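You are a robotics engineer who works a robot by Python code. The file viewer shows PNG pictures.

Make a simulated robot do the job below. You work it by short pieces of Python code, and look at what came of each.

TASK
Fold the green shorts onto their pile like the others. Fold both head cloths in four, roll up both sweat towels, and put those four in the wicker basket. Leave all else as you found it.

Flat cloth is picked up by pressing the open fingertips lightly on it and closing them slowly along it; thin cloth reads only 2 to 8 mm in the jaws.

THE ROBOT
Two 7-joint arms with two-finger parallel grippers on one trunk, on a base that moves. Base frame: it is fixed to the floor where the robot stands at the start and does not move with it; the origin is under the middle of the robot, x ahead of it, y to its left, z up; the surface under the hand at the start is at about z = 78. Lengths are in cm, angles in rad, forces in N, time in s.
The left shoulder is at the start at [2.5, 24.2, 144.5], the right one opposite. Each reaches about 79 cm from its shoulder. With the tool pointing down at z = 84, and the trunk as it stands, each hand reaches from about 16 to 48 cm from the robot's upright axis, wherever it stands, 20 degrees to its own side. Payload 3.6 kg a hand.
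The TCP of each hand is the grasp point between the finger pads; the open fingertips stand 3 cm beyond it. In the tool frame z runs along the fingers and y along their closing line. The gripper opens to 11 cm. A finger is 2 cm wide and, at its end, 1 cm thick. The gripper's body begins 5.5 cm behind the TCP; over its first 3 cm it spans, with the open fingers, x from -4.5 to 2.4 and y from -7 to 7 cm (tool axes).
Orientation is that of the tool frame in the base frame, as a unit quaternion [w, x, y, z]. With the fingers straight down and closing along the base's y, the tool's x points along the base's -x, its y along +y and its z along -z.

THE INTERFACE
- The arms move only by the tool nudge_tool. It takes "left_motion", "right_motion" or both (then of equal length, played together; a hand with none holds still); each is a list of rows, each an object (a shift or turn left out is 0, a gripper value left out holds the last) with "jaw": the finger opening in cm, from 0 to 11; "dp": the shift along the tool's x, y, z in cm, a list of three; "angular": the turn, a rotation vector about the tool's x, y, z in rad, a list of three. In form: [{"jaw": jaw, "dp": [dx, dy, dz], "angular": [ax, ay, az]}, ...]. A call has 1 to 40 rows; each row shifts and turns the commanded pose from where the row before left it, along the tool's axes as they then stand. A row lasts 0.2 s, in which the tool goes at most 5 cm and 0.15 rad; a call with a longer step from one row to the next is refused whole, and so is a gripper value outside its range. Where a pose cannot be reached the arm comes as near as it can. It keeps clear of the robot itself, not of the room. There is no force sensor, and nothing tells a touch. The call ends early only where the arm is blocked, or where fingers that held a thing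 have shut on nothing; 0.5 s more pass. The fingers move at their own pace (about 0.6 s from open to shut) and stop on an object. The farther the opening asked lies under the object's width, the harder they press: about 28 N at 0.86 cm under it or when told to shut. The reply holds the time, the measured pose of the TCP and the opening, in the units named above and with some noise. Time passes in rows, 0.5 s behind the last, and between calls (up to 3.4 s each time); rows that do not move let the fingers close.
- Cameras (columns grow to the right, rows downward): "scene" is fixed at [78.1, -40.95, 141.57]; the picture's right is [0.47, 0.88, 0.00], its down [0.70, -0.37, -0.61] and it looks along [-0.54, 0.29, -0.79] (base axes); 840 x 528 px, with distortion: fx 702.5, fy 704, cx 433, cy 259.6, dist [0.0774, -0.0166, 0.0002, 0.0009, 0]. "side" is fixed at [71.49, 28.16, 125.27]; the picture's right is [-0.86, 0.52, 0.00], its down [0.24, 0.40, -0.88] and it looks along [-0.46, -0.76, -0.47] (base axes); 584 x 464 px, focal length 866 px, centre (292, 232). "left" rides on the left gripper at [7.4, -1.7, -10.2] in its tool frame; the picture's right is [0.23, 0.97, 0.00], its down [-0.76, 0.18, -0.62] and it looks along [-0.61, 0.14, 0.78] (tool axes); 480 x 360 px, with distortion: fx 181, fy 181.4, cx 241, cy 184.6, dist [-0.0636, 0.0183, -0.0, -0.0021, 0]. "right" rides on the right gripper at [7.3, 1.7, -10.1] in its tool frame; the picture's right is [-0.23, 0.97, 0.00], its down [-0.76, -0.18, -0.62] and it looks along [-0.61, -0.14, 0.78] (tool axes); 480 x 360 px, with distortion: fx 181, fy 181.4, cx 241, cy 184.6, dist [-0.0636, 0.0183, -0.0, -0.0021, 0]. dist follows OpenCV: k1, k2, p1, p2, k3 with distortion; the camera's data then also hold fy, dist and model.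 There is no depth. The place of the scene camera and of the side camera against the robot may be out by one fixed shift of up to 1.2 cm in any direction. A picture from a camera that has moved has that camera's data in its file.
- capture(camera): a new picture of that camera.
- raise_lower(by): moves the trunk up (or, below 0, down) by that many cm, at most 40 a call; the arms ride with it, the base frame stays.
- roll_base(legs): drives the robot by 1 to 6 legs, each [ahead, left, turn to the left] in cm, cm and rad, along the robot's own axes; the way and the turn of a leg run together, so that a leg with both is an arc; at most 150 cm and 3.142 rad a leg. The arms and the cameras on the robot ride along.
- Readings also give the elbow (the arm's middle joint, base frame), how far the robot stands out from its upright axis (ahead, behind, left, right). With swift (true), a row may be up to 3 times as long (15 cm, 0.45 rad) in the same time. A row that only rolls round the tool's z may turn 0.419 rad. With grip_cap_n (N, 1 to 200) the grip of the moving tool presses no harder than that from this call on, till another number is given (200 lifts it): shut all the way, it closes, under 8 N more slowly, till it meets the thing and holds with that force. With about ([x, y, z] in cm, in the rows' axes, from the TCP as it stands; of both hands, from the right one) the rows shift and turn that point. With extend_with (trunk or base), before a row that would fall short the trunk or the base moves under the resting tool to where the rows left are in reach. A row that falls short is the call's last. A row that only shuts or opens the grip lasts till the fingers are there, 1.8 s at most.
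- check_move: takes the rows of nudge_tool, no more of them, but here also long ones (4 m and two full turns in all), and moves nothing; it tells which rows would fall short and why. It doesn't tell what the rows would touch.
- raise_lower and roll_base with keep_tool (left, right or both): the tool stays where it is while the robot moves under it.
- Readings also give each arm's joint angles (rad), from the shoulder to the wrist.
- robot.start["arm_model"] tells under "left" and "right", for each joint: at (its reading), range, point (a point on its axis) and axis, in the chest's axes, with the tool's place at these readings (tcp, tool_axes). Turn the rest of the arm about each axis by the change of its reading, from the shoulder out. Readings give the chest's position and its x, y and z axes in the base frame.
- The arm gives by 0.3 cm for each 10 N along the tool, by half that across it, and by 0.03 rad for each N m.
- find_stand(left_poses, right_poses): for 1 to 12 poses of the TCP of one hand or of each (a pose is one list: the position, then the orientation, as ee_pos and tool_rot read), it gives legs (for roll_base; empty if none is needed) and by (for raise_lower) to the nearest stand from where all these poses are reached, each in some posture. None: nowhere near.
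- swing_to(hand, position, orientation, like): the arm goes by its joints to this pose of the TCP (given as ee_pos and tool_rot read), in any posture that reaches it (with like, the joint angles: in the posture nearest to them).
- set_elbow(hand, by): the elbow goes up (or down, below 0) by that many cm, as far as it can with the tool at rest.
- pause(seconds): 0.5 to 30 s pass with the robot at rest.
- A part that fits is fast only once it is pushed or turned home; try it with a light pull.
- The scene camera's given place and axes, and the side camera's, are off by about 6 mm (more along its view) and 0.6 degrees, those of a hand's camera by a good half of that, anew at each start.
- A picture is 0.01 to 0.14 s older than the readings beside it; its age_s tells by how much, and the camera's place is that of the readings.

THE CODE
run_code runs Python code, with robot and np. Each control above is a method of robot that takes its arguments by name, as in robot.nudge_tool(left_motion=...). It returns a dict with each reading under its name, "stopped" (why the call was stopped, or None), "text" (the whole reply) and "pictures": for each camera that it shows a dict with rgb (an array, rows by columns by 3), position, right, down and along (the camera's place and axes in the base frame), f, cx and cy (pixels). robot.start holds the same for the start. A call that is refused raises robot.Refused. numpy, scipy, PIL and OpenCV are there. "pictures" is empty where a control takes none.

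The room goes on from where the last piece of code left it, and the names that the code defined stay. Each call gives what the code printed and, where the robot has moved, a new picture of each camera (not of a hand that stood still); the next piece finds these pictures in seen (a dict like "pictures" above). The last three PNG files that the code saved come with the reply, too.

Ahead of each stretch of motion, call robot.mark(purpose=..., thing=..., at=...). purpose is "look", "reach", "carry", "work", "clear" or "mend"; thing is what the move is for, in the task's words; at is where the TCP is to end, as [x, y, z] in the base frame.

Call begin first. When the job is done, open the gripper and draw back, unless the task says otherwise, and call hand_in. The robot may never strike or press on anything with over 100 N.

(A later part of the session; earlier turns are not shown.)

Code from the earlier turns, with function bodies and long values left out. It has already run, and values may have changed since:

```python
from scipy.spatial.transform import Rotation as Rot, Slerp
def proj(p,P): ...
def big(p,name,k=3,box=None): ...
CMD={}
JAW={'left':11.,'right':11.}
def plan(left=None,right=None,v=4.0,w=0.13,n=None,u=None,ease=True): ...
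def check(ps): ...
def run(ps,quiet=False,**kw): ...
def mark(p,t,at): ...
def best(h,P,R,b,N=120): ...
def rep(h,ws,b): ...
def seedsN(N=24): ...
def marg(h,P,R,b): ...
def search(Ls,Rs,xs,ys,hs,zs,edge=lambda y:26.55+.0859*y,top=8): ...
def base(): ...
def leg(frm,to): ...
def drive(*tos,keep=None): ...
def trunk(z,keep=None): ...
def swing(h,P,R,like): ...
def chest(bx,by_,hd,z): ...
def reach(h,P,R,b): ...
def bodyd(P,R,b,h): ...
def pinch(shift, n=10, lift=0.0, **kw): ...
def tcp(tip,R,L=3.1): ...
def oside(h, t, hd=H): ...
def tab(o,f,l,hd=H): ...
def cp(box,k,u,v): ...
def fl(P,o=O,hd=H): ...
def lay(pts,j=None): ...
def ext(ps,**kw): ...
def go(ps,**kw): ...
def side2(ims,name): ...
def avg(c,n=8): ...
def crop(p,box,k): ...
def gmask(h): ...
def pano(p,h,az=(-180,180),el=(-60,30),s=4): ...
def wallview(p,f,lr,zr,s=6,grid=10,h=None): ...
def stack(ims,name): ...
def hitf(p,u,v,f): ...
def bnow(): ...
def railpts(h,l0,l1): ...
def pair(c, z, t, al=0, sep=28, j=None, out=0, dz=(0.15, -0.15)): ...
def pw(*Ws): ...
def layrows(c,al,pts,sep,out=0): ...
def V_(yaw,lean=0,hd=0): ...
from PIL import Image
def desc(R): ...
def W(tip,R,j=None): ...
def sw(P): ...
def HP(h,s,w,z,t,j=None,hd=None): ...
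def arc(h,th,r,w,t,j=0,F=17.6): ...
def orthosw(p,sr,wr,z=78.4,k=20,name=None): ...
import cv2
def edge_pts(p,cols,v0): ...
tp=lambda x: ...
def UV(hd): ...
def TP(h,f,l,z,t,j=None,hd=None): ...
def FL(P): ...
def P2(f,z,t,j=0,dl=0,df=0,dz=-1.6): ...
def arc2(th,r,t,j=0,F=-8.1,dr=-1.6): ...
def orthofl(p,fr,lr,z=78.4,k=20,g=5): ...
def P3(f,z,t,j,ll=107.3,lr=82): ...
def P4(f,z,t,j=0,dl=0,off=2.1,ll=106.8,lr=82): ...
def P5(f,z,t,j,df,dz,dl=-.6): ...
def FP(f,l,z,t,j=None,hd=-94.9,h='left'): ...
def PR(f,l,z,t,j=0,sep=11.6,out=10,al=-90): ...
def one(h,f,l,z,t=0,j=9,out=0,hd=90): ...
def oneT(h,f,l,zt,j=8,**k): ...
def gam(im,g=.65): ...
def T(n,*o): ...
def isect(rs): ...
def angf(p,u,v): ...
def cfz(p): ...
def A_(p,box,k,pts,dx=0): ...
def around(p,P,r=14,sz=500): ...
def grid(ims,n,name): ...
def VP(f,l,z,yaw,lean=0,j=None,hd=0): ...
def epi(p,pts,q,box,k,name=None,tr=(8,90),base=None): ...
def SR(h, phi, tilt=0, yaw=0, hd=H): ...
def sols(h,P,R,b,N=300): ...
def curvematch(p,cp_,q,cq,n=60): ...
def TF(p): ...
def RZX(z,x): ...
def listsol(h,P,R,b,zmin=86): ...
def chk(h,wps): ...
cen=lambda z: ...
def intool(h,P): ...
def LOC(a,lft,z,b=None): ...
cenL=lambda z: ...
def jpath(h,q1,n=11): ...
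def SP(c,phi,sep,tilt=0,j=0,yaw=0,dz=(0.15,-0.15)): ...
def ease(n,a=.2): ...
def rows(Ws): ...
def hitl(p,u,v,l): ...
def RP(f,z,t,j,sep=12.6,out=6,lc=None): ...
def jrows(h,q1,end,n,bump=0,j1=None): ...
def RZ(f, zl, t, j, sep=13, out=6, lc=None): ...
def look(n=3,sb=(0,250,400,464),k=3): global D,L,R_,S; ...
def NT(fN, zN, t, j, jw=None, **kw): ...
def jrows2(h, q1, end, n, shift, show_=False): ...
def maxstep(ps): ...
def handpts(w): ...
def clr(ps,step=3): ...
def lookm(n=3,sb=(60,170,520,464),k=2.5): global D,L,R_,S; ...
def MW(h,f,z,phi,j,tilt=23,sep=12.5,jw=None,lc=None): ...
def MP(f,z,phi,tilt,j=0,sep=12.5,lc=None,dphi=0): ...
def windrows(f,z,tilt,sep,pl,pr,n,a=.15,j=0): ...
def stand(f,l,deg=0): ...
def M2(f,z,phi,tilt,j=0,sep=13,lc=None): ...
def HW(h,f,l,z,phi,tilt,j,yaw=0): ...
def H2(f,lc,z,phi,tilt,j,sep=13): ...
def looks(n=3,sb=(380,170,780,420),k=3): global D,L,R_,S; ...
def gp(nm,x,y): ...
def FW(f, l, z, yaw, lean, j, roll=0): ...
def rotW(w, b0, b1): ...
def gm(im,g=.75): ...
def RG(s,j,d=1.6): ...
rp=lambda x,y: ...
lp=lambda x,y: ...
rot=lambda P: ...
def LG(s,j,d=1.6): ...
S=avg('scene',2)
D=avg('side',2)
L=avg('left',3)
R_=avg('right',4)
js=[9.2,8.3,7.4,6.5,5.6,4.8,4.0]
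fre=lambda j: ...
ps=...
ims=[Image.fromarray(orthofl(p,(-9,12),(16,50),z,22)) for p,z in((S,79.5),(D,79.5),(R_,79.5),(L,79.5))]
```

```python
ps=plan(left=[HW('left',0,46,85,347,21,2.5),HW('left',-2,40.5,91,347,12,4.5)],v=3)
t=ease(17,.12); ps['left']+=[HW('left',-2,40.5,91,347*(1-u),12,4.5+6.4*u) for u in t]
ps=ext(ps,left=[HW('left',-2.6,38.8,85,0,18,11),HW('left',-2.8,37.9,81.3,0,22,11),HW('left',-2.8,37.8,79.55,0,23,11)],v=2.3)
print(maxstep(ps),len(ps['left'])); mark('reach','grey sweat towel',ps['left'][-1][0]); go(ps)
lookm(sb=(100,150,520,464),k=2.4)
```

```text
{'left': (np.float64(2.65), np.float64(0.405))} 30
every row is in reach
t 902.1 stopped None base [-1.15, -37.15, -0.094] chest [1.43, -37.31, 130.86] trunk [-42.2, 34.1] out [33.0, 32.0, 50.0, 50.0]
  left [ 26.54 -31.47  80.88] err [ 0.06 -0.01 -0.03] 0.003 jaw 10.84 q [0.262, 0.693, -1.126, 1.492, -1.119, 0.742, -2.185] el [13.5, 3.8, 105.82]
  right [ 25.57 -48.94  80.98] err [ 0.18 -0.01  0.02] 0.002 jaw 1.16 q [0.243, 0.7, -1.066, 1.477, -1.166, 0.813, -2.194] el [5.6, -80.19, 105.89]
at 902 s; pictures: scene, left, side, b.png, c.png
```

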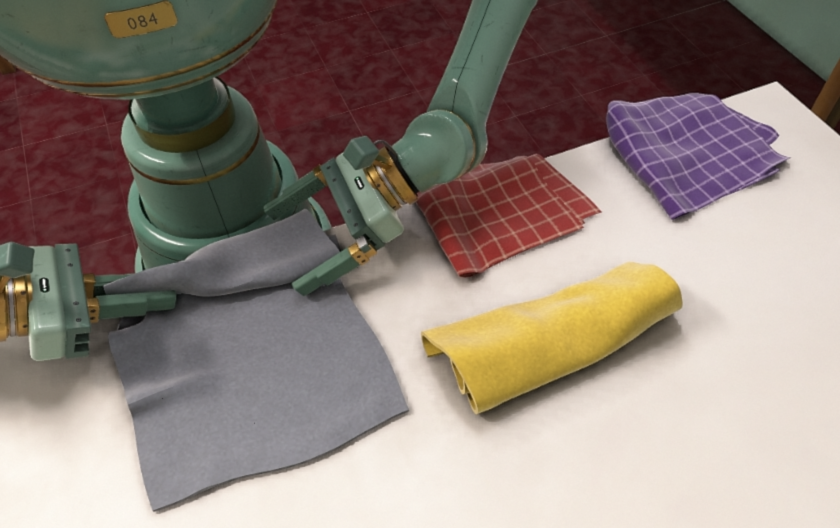

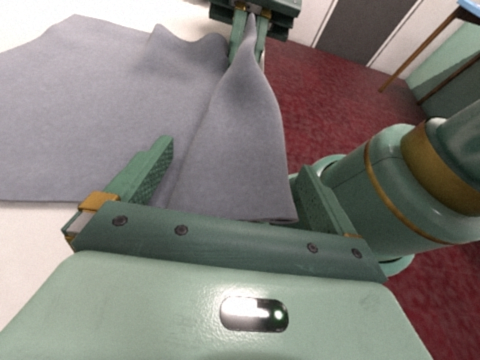

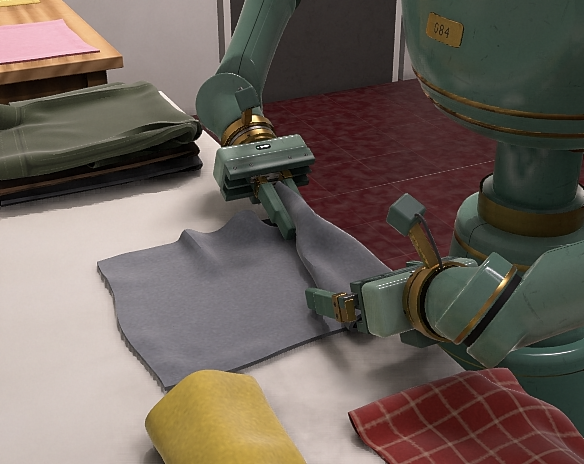

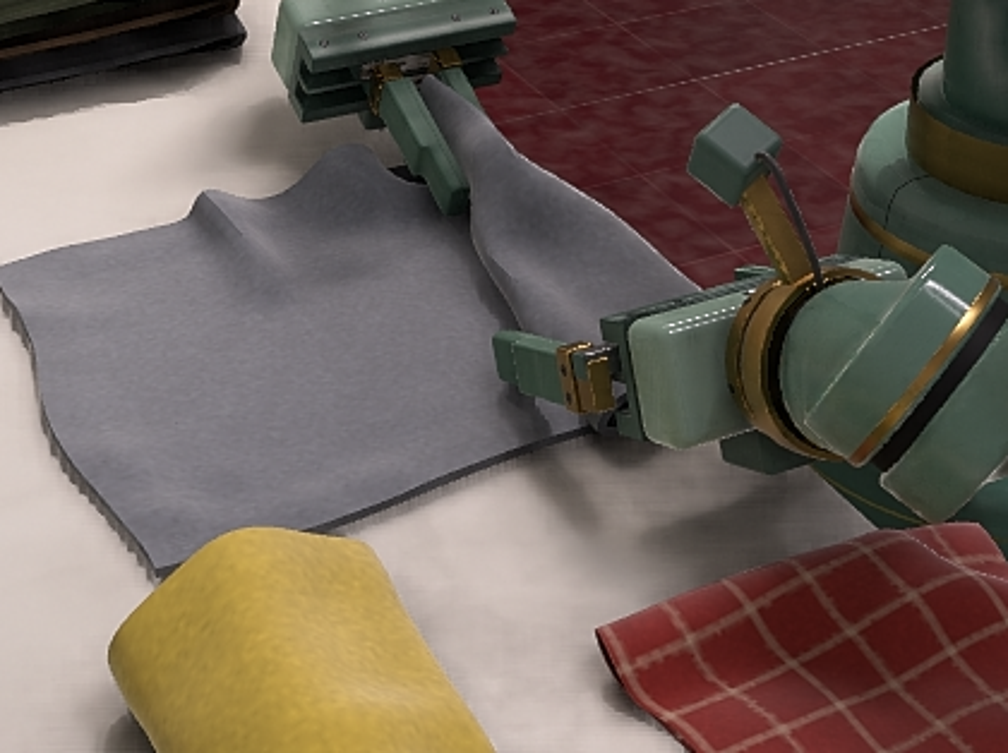

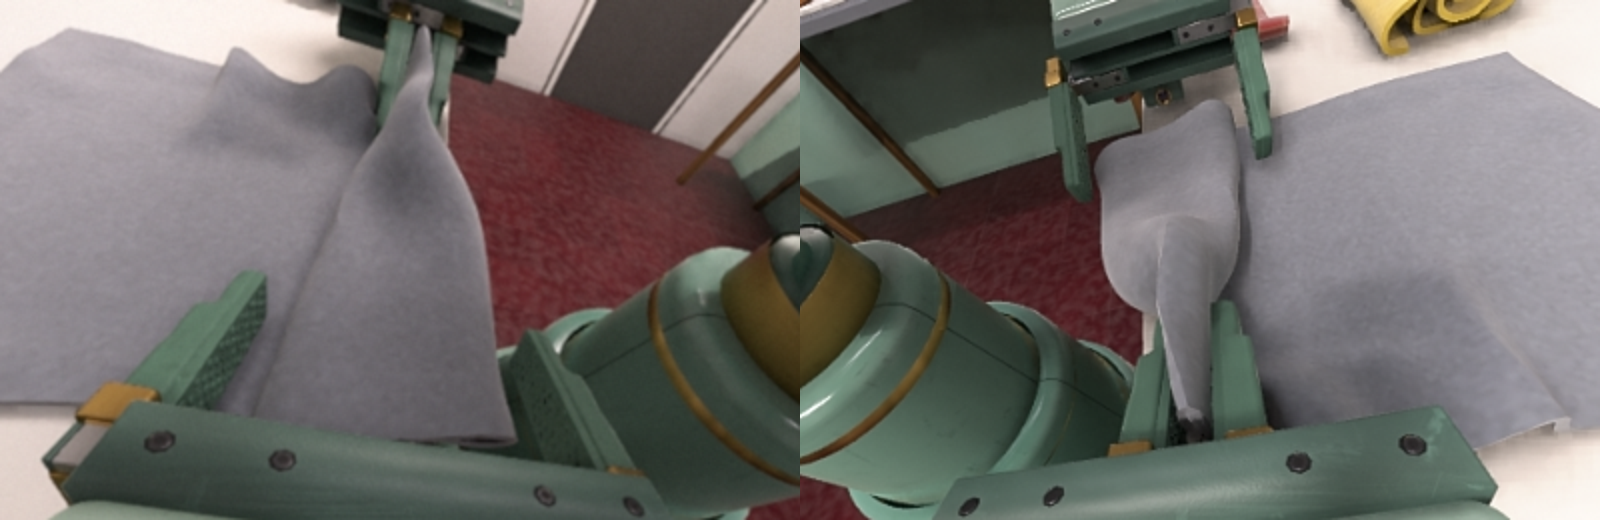

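```python
import inspect
lookm()
big(S,'a.png',1.5,(0,0,840,528))
for h in CMD: print(h,FL(CMD[h][0]),JAW[h])
```

```text
left [-2.8 40.6 80.9] 11.0
right [-2.4 23.2 81. ] 0.0
at 902 s; pictures: b.png, c.png, a.png
```

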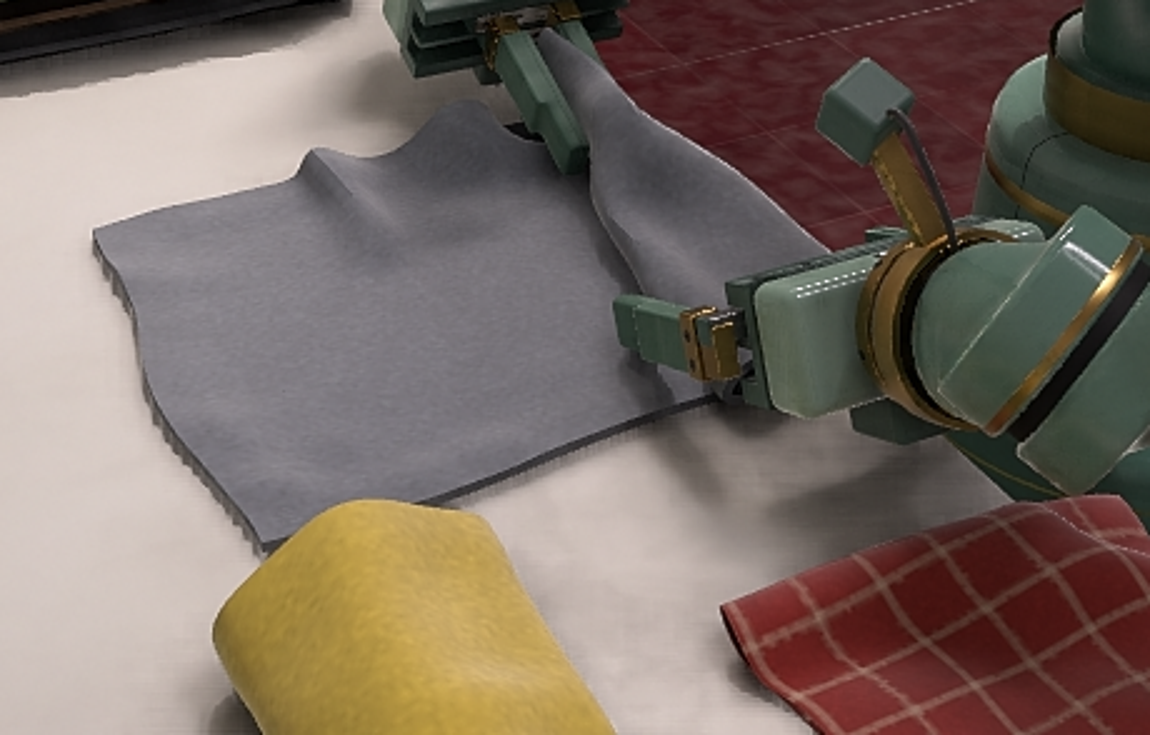

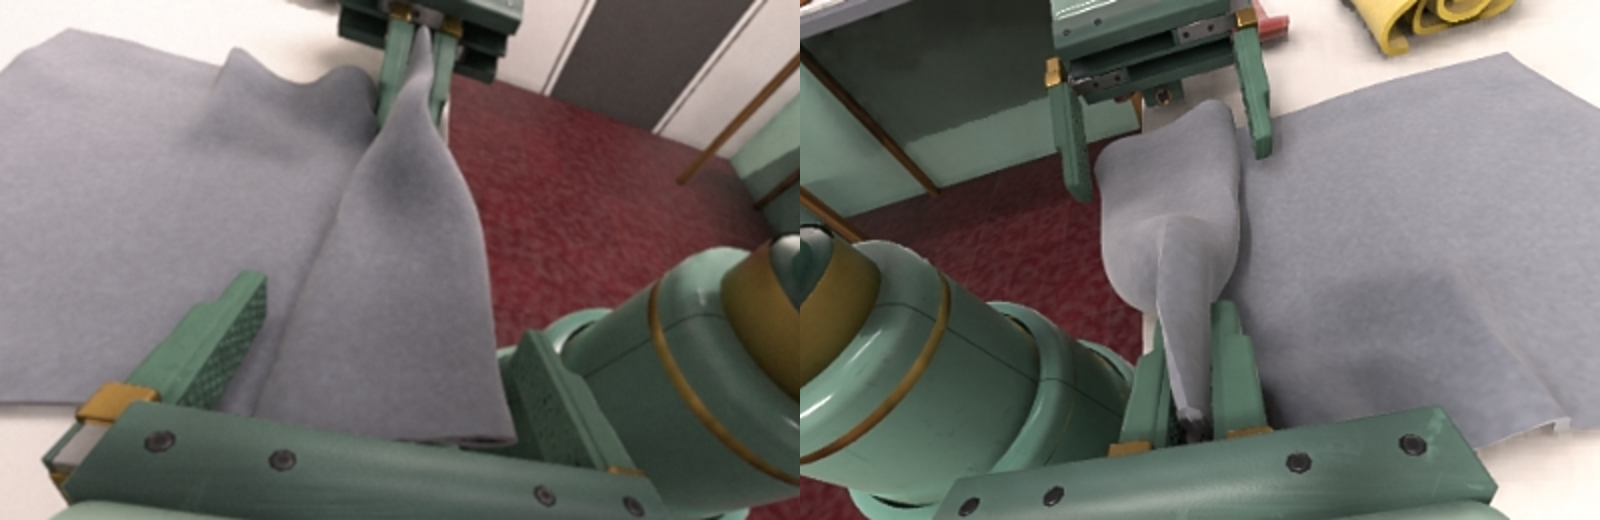

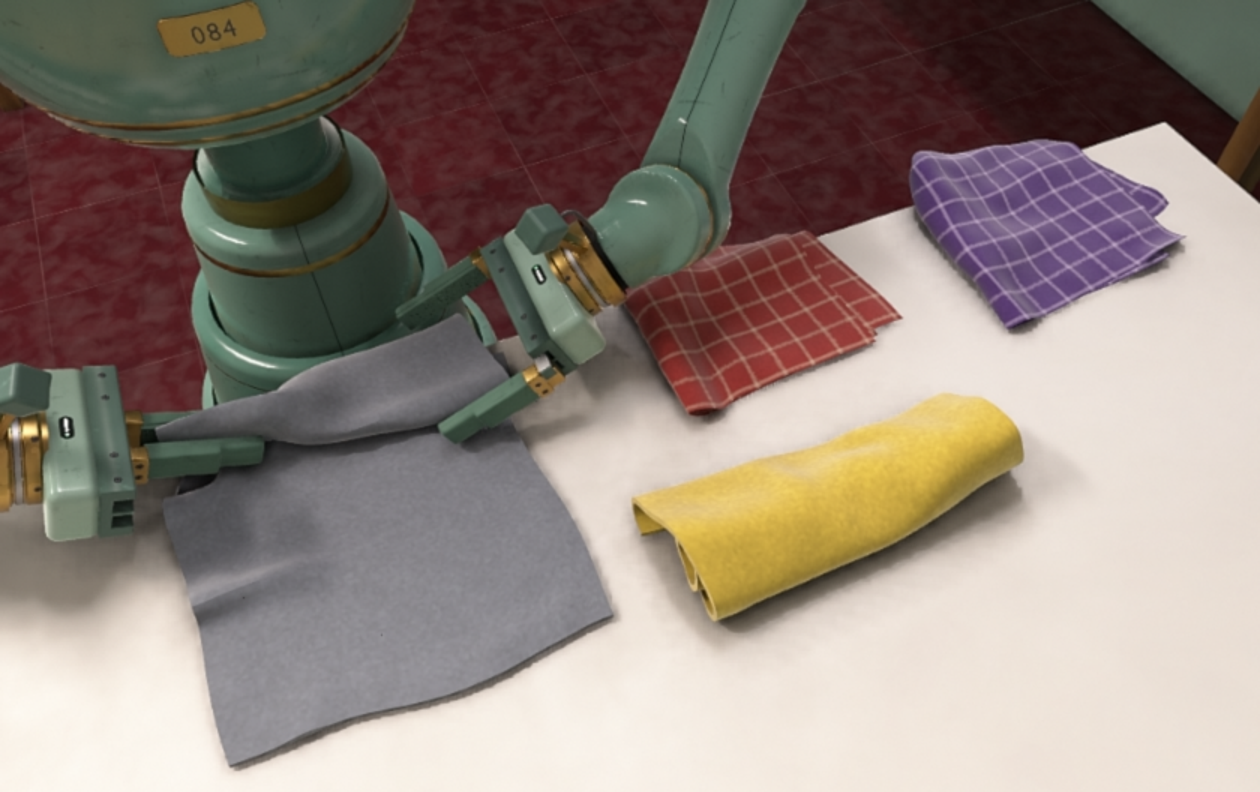

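```python
mark('work','grey sweat towel',HW('left',-4.2,37.8,79.55,0,23,0)[0])
js=np.r_[np.linspace(11,1.4,12)[1:],0.6,0,0]
rear=np.interp(js,[1.4,11],[-5.0,-8.3])
ps={'left':[HW('left',r+max(j,1.4)/2,37.8,79.55,0,23,j) for r,j in zip(rear,js)]}
r=go(ps)
lookm()
```

```text
every row is in reach
t 905.4 stopped None base [-1.16, -37.15, -0.094] chest [1.33, -37.3, 130.87] trunk [-42.2, 34.1] out [33.0, 32.0, 50.0, 50.0]
  left [ 24.73 -31.4   81.06] err [-0.26 -0.07  0.15] 0.012 jaw 1.33 q [0.227, 0.712, -1.127, 1.534, -1.117, 0.719, -2.183] el [12.61, 4.39, 106.01]
  right [ 25.51 -48.9   80.94] err [ 0.12  0.03 -0.02] 0.001 jaw 1.16 q [0.243, 0.698, -1.066, 1.475, -1.166, 0.813, -2.194] el [5.6, -80.1, 105.92]
at 905 s; pictures: scene, left, side, b.png, c.png
```

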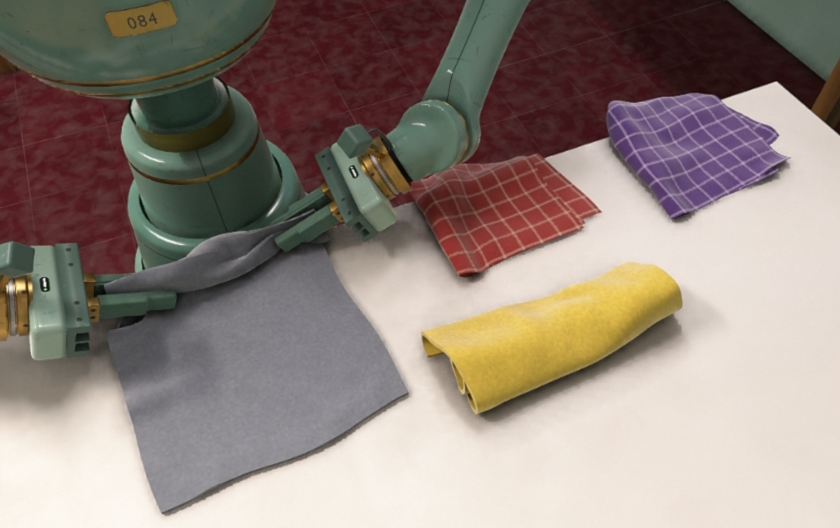

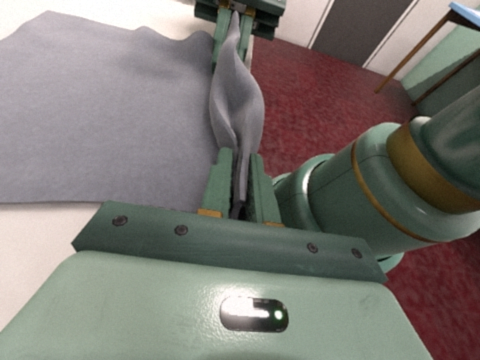

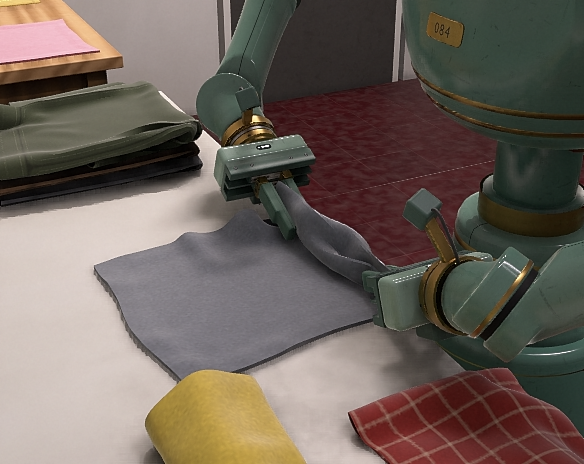

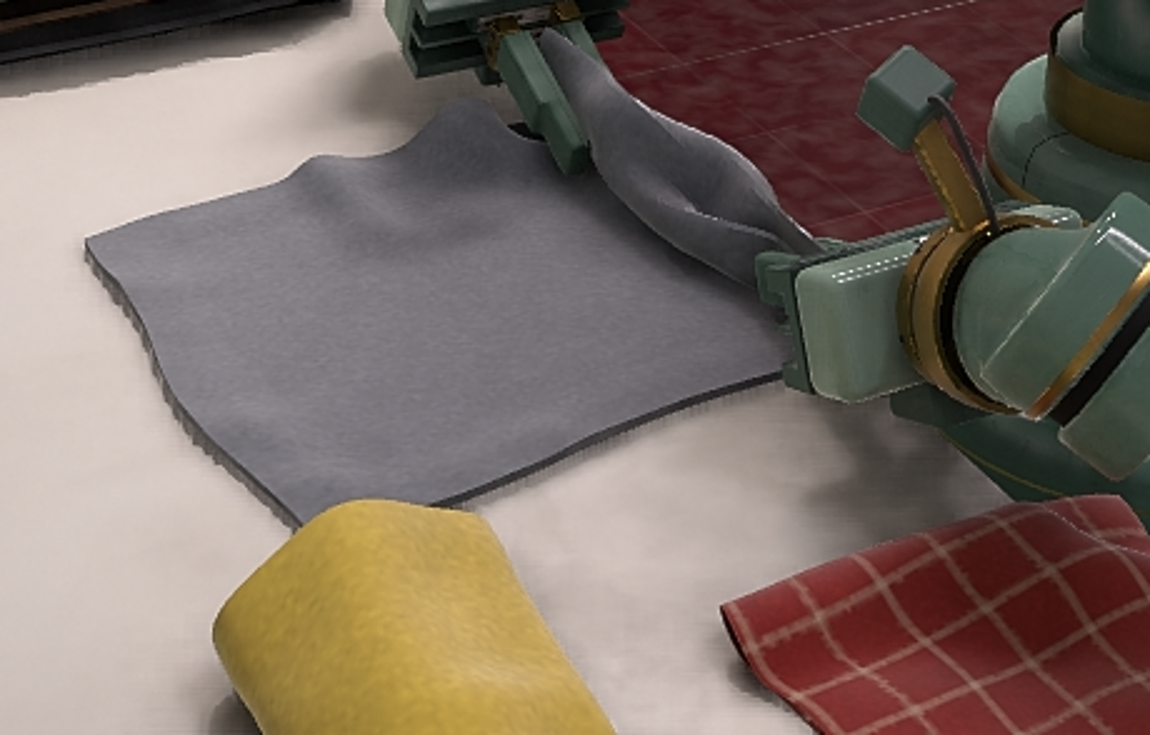

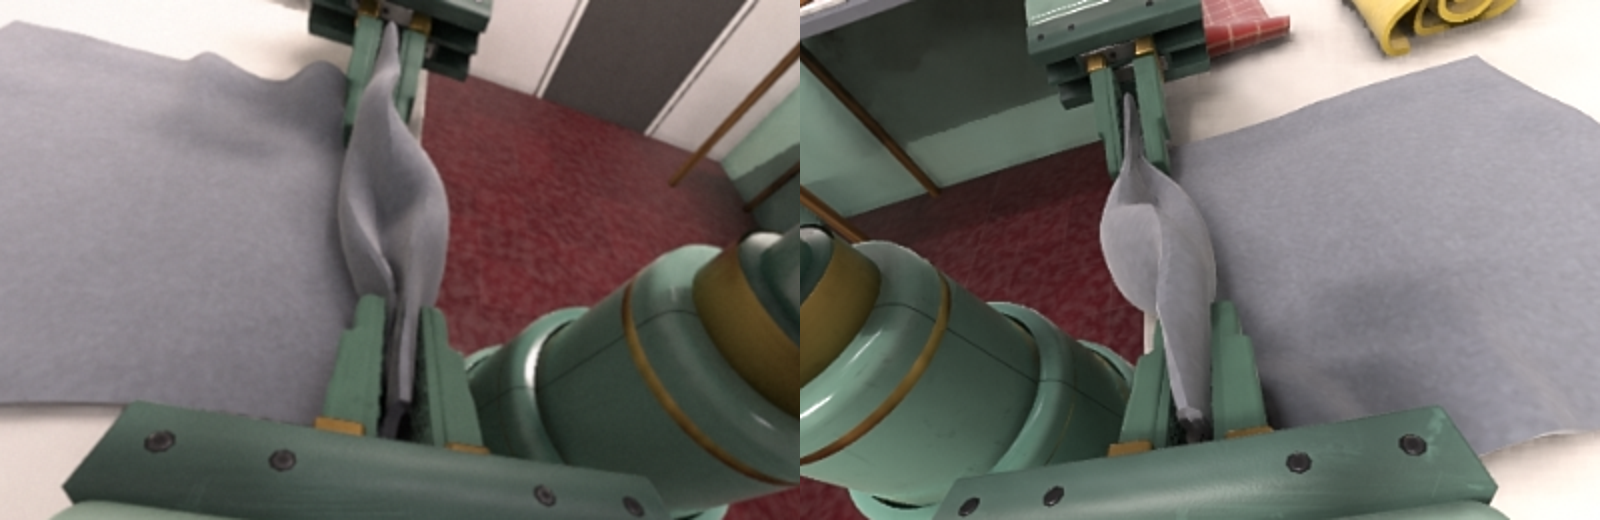

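```python
lc=31.9; sep=11.8
wl=[HW('left',-3.3,lc+sep/2,83,0,21,0),HW('left',0.5,lc+sep/2,88,0,13,0),HW('left',3.5,lc+sep/2,92,0,5,0)]
wr=[HW('right',-2.2,lc-sep/2,83.1,0,21,0),HW('right',0.8,lc-sep/2,88,0,13,0),HW('right',3.5,lc-sep/2,92,0,5,0)]
ps=plan(left=wl,right=wr,v=2.2,w=0.1)
print(len(ps['left']),maxstep(ps))
mark('work','grey sweat towel',wr[-1][0])
r=go(ps)
lookm(sb=(60,100,520,464),k=2.2)
```

```text
9 {'left': (np.float64(2.15), np.float64(0.062)), 'right': (np.float64(2.04), np.float64(0.059))}
every row is in reach
t 907.8 stopped None base [-1.15, -37.15, -0.094] chest [1.43, -37.31, 130.82] trunk [-42.2, 34.1] out [39.0, 32.0, 51.0, 51.0]
  left [ 32.78 -31.75  92.41] err [ 0.    0.01 -0.01] 0.004 jaw 1.23 q [0.321, 0.721, -0.956, 1.567, -0.946, 1.016, -2.274] el [15.29, 4.6, 107.0]
  right [ 31.39 -49.62  92.12] err [ 0.15  0.05 -0.  ] 0.005 jaw 1.14 q [0.319, 0.733, -0.941, 1.543, -0.962, 1.068, -2.299] el [7.5, -81.3, 107.2]
at 908 s; pictures: scene, right, left, side, b.png, c.png
```

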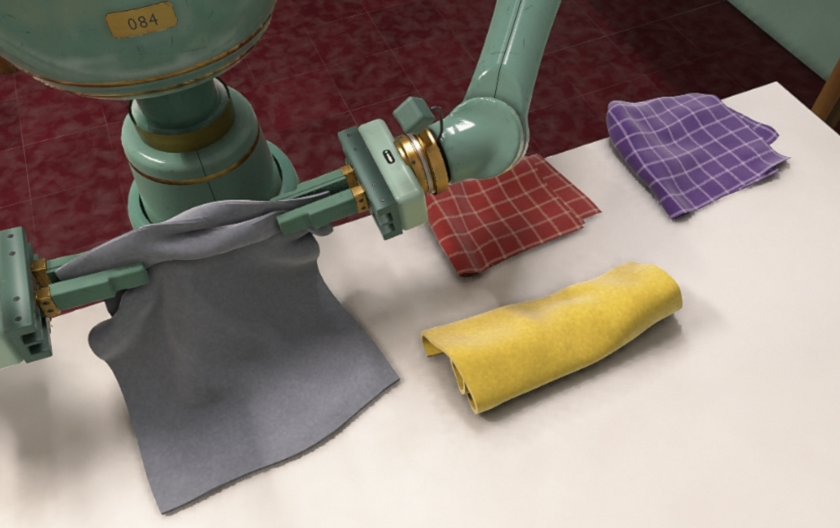

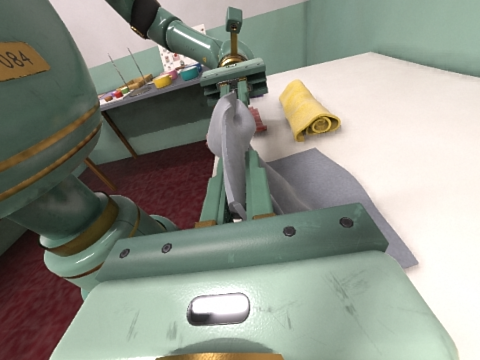

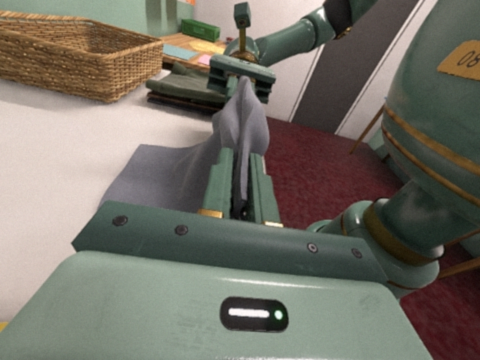

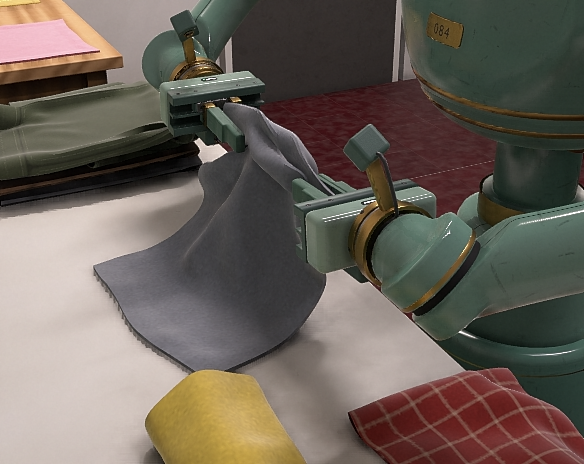

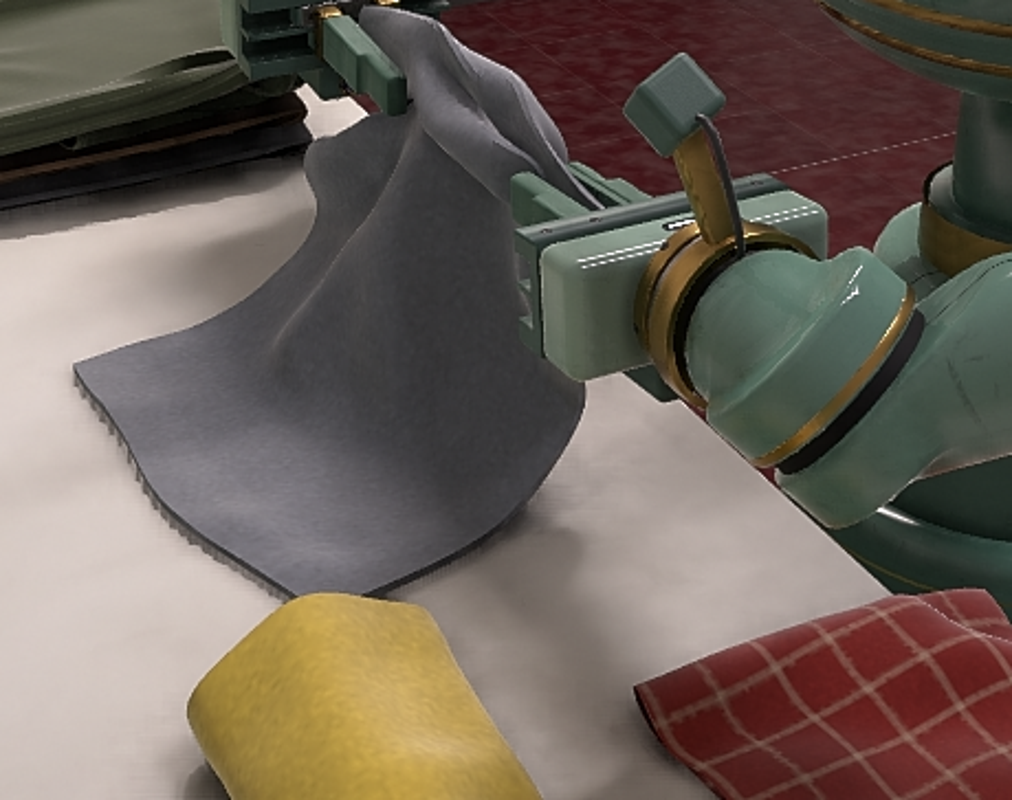

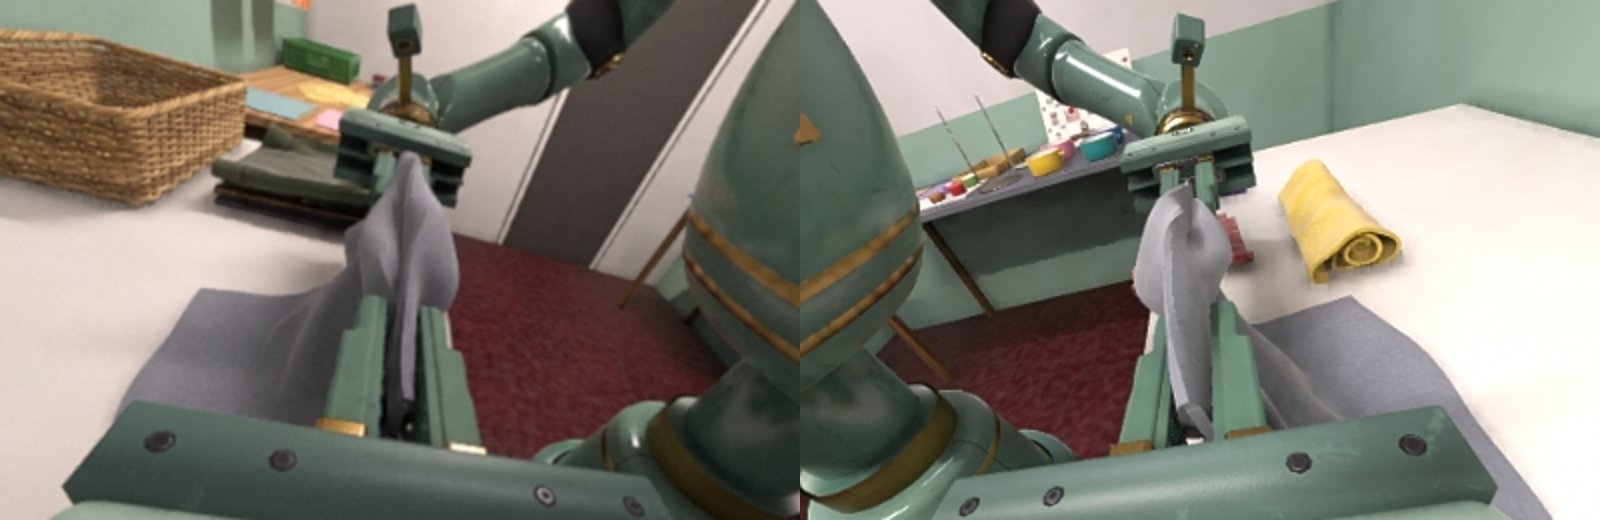

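```python
def purewind(p1,n=20):
    out={}
    for h,(a,b) in p1.items():
        P0,R0=CMD[h]; sg=None
        # sign of tool-z roll that raises phi
        Ra=SR(h,0,5); Rb=SR(h,10,5); sg=np.sign((Ra.inv()*Rb).as_rotvec()[2])
        t=ease(n,.15)
        out[h]=[(P0,R0*Rot.from_euler('z',sg*(b-a)*u,degrees=True),JAW[h]) for u in t]
    return out
ps=purewind({'left':(0,333),'right':(0,335)},20)
print(maxstep(ps)); clr(ps,2)
check(ps)
```

```text
{'left': (np.float64(0.0), np.float64(0.342)), 'right': (np.float64(0.0), np.float64(0.344))}
0 left tine 91.1 body 88.0 cam 102.1 l 37.7..55.3 | right tine 90.8 body 87.7 cam 101.8 l 8.5..26.1
2 left tine 90.8 body 85.6 cam 99.7 l 37.7..55.2 | right tine 90.5 body 85.3 cam 99.3 l 8.6..26.1
4 left tine 90.9 body 84.8 cam 93.8 l 37.7..55.2 | right tine 90.6 body 84.5 cam 93.4 l 8.6..26.1
6 left tine 90.9 body 85.5 cam 87.7 l 37.7..55.2 | right tine 90.6 body 85.2 cam 87.3 l 8.6..26.1
8 left tine 90.8 body 87.1 cam 84.2 l 37.7..55.2 | right tine 90.5 body 86.9 cam 83.8 l 8.6..26.1
10 left tine 91.1 body 89.8 cam 84.1 l 37.7..55.3 | right tine 90.7 body 89.4 cam 83.7 l 8.5..26.1
12 left tine 90.7 body 86.3 cam 84.9 l 37.7..55.1 | right tine 90.4 body 85.9 cam 84.7 l 8.6..26.1
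14 left tine 91.1 body 85.7 cam 89.5 l 37.7..55.3 | right tine 90.8 body 85.5 cam 89.4 l 8.5..26.1
16 left tine 90.8 body 84.6 cam 95.8 l 37.7..55.2 | right tine 90.5 body 84.3 cam 95.8 l 8.6..26.1
18 left tine 90.8 body 85.5 cam 99.5 l 37.7..55.2 | right tine 90.5 body 85.3 cam 99.5 l 8.6..26.1
19 left tine 90.8 body 85.7 cam 99.9 l 37.7..55.2 | right tine 90.5 body 85.6 cam 99.9 l 8.6..26.1
every row is in reach
at 908 s; pictures: scene, side
```

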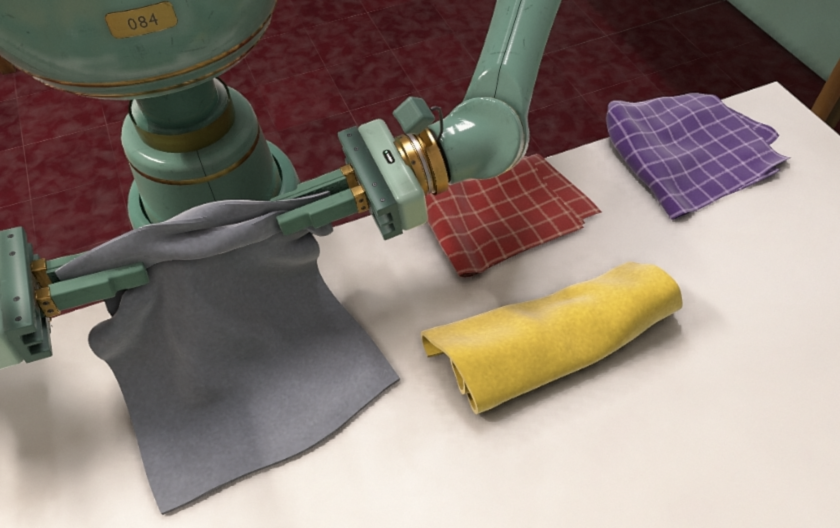

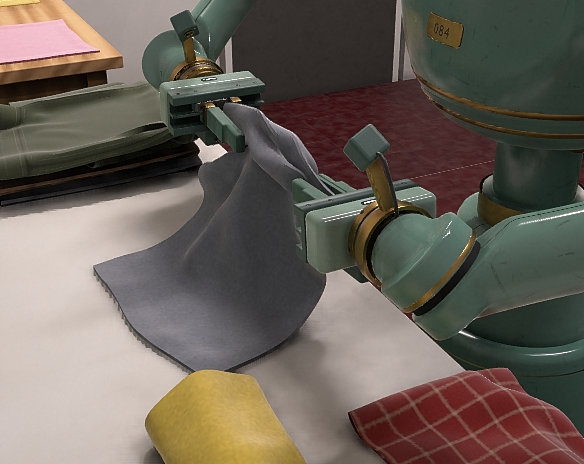

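```python
mark('work','grey sweat towel',CMD['right'][0])
r=run(ps)
lookm(sb=(60,100,520,464),k=2.2)
```

```text
t 912.3 stopped None base [-1.15, -37.15, -0.094] chest [1.41, -37.29, 130.9] trunk [-42.2, 34.1] out [40.0, 32.0, 50.0, 51.0]
  left [ 32.79 -31.81  92.36] err [ 0.01 -0.05 -0.06] 0.005 jaw 1.08 q [1.187, 0.682, -2.286, 1.567, 0.396, 1.004, 2.592] el [29.31, 2.51, 118.1]
  right [ 31.4  -49.64  92.07] err [ 0.16  0.03 -0.05] 0.007 jaw 0.96 q [1.148, 0.723, -2.227, 1.539, 0.291, 1.019, 2.695] el [20.7, -82.31, 117.6]
at 912 s; pictures: scene, right, left, side, b.png, c.png
```

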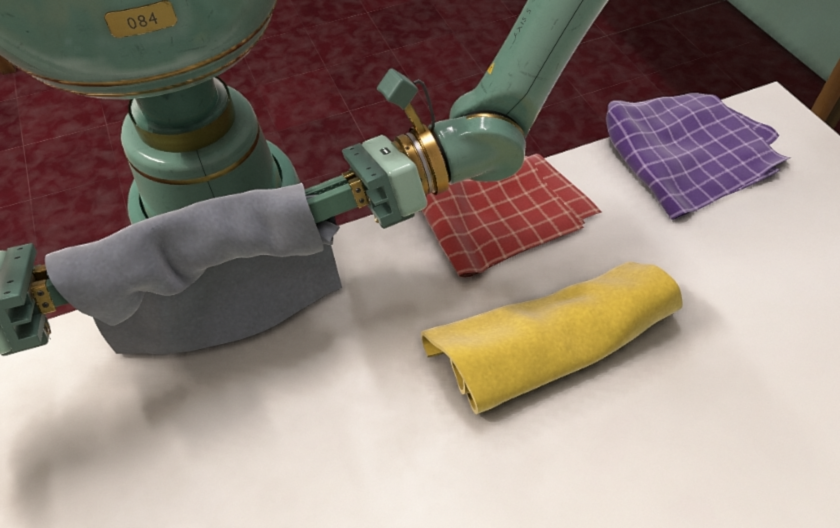

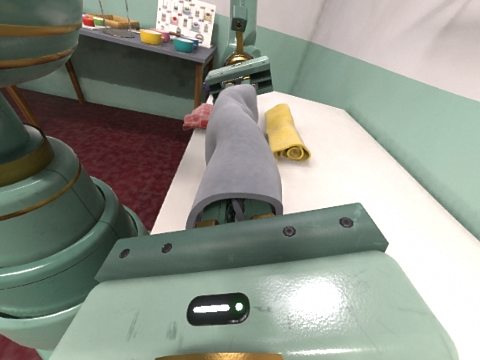

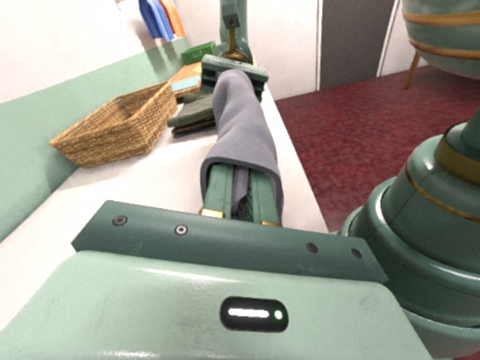

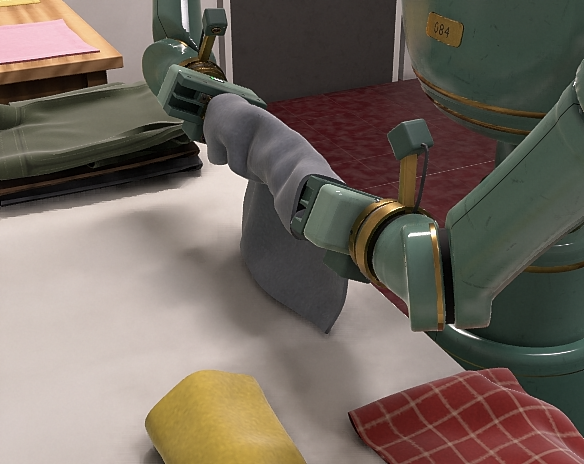

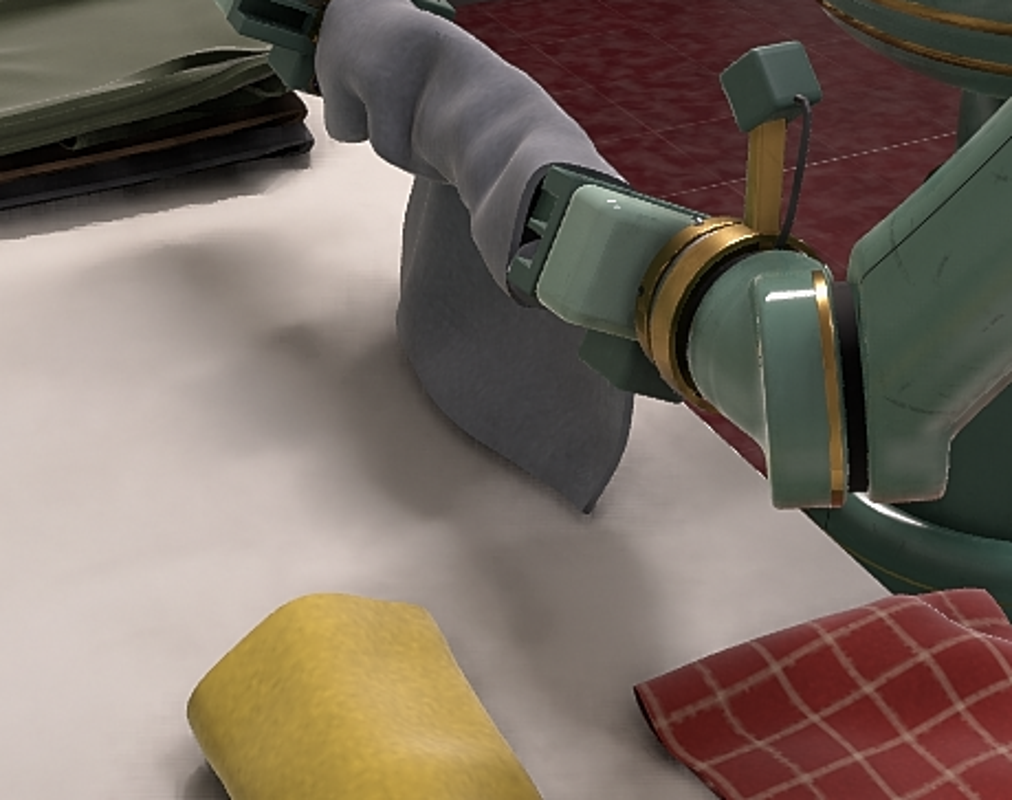

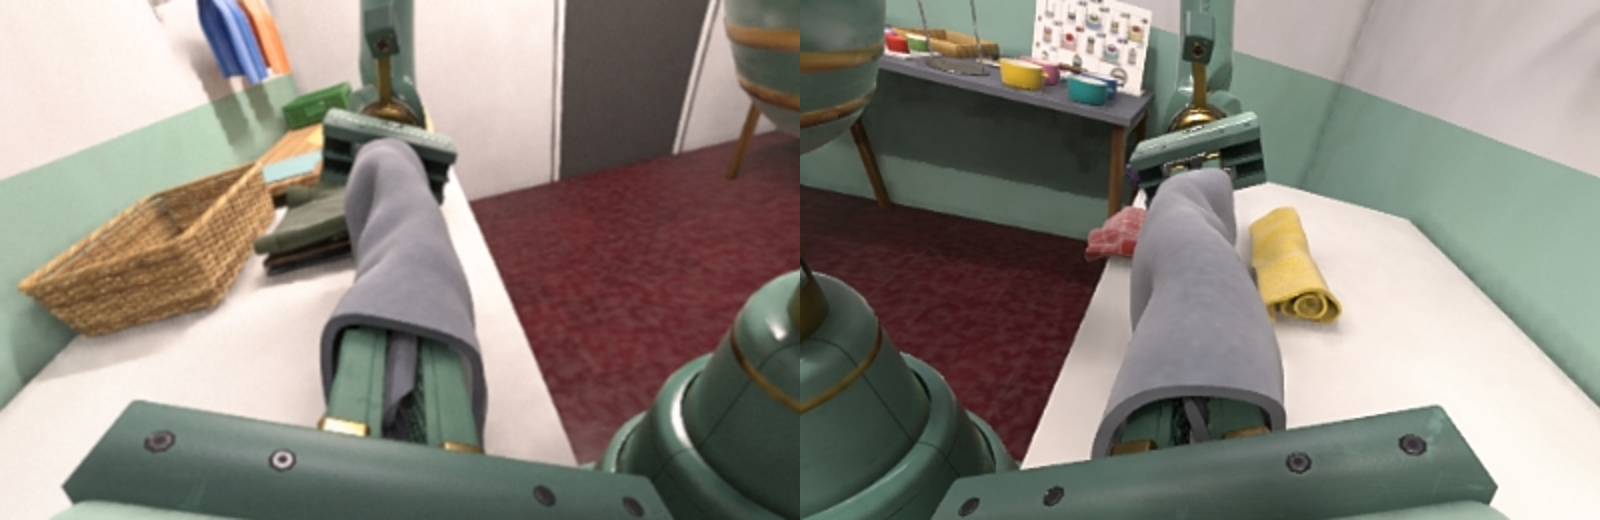

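```python
def HH(f,z,phi,tilt,lc=31.9,sep=11.8,j=0): return H2(f,lc,z,phi,tilt,j,sep)
wp=[HH(6,94.2,334,5),HH(15,94.8,332,5),HH(17.5,94.2,332,5)]
ps=plan(left=[w['left'] for w in wp],right=[w['right'] for w in wp],v=2.2,w=0.1)
print(len(ps['left']),maxstep(ps)); check(ps)
wp2=[HH(17.2,92.6,333,6),HH(13.6,90.7,335,10),HH(8.8,85.8,339,17),HH(4.0,81.5,344,23)]
p2=ext(ps,left=[w['left'] for w in wp2],right=[w['right'] for w in wp2],v=1.6,w=0.08)
print(len(p2['left'])); check(p2); clr(p2,3)
```

```text
10 {'left': (np.float64(2.09), np.float64(0.009)), 'right': (np.float64(2.09), np.float64(0.01))}
every row is in reach
26
every row is in reach
0 right tine 90.9 body 85.9 cam 100.2 l 8.6..26.1 | left tine 91.1 body 86.1 cam 100.3 l 37.7..55.2
3 right tine 93.0 body 87.9 cam 102.2 l 8.6..26.1 | left tine 93.3 body 88.2 cam 102.5 l 37.7..55.2
6 right tine 93.3 body 88.2 cam 102.3 l 8.6..26.1 | left tine 93.6 body 88.5 cam 102.6 l 37.7..55.2
9 right tine 92.7 body 87.6 cam 101.7 l 8.6..26.1 | left tine 93.0 body 87.9 cam 102.0 l 37.7..55.2
12 right tine 90.6 body 85.9 cam 100.2 l 8.5..26.2 | left tine 90.9 body 86.2 cam 100.5 l 37.6..55.3
15 right tine 88.7 body 84.8 cam 99.3 l 8.4..26.2 | left tine 89.0 body 85.1 cam 99.6 l 37.6..55.4
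18 right tine 85.6 body 82.6 cam 97.3 l 8.3..26.3 | left tine 85.9 body 82.9 cam 97.6 l 37.5..55.5
21 right tine 82.7 body 80.6 cam 95.4 l 8.3..26.4 | left tine 83.0 body 80.9 cam 95.7 l 37.4..55.5
24 right tine 80.4 body 79.1 cam 93.9 l 8.4..26.5 | left tine 80.7 body 79.4 cam 94.2 l 37.3..55.4
25 right tine 80.2 body 79.0 cam 93.7 l 8.4..26.5 | left tine 80.5 body 79.3 cam 94.0 l 37.3..55.4
at 912 s; pictures: scene, side
```

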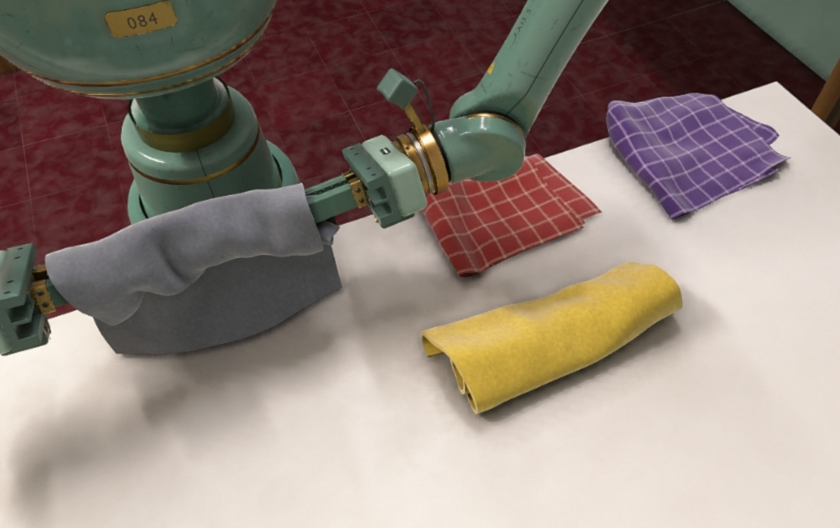

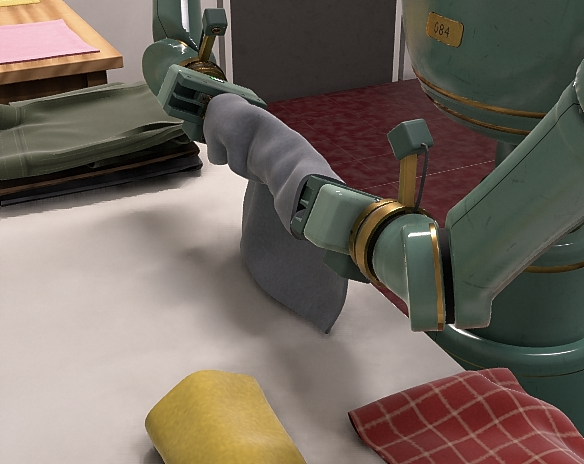

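```python
mark('work','grey sweat towel',wp[-1]['right'][0])
r=run(ps)
lookm(sb=(0,80,460,464),k=2.2)
# height scale on the side picture at the tail's left edge
im=np.ascontiguousarray(crop(D,(0,80,460,464),2.2))
for l_ in (42,30,19):
    for z in (78,80,82):
        u,v=np.array(proj(D,np.array([TF((15.5,l_,z))]))).ravel()[:2]
        cv2.circle(im,(int(u*2.2),int((v-80)*2.2)),3,(255,0,0),-1)
from PIL import Image
Image.fromarray(im.astype(np.uint8)).save('b.png')
```

```text
t 914.8 stopped None base [-1.16, -37.15, -0.094] chest [1.44, -37.29, 130.9] trunk [-42.2, 34.1] out [54.0, 32.0, 44.0, 44.0]
  left [ 46.8  -32.99  94.59] err [ 0.07 -0.03 -0.03] 0.004 jaw 1.08 q [1.269, 0.447, -2.285, 1.033, 0.267, 1.326, 2.855] el [33.0, -4.3, 118.69]
  right [ 45.39 -50.78  94.3 ] err [ 0.2   0.09 -0.02] 0.005 jaw 0.96 q [1.232, 0.473, -2.211, 0.995, 0.166, 1.347, 2.904] el [25.9, -75.89, 117.99]
Traceback (most recent call last):
  File "code334", line 9, in <module>
    cv2.circle(im,(int(u*2.2),int((v-80)*2.2)),3,(255,0,0),-1)
    ~~~~~~~~~~^^^^^^^^^^^^^^^^^^^^^^^^^^^^^^^^^^^^^^^^^^^^^^^^
cv2.error: OpenCV(4.12.0) :-1: error: (-5:Bad argument) in function 'circle'
> Overload resolution failed:
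>  - img marked as output argument, but provided NumPy array marked as readonly
>  - Expected Ptr<cv::UMat> for argument 'img'
at 916 s; pictures: scene, right, left, side, b.png, c.png
```

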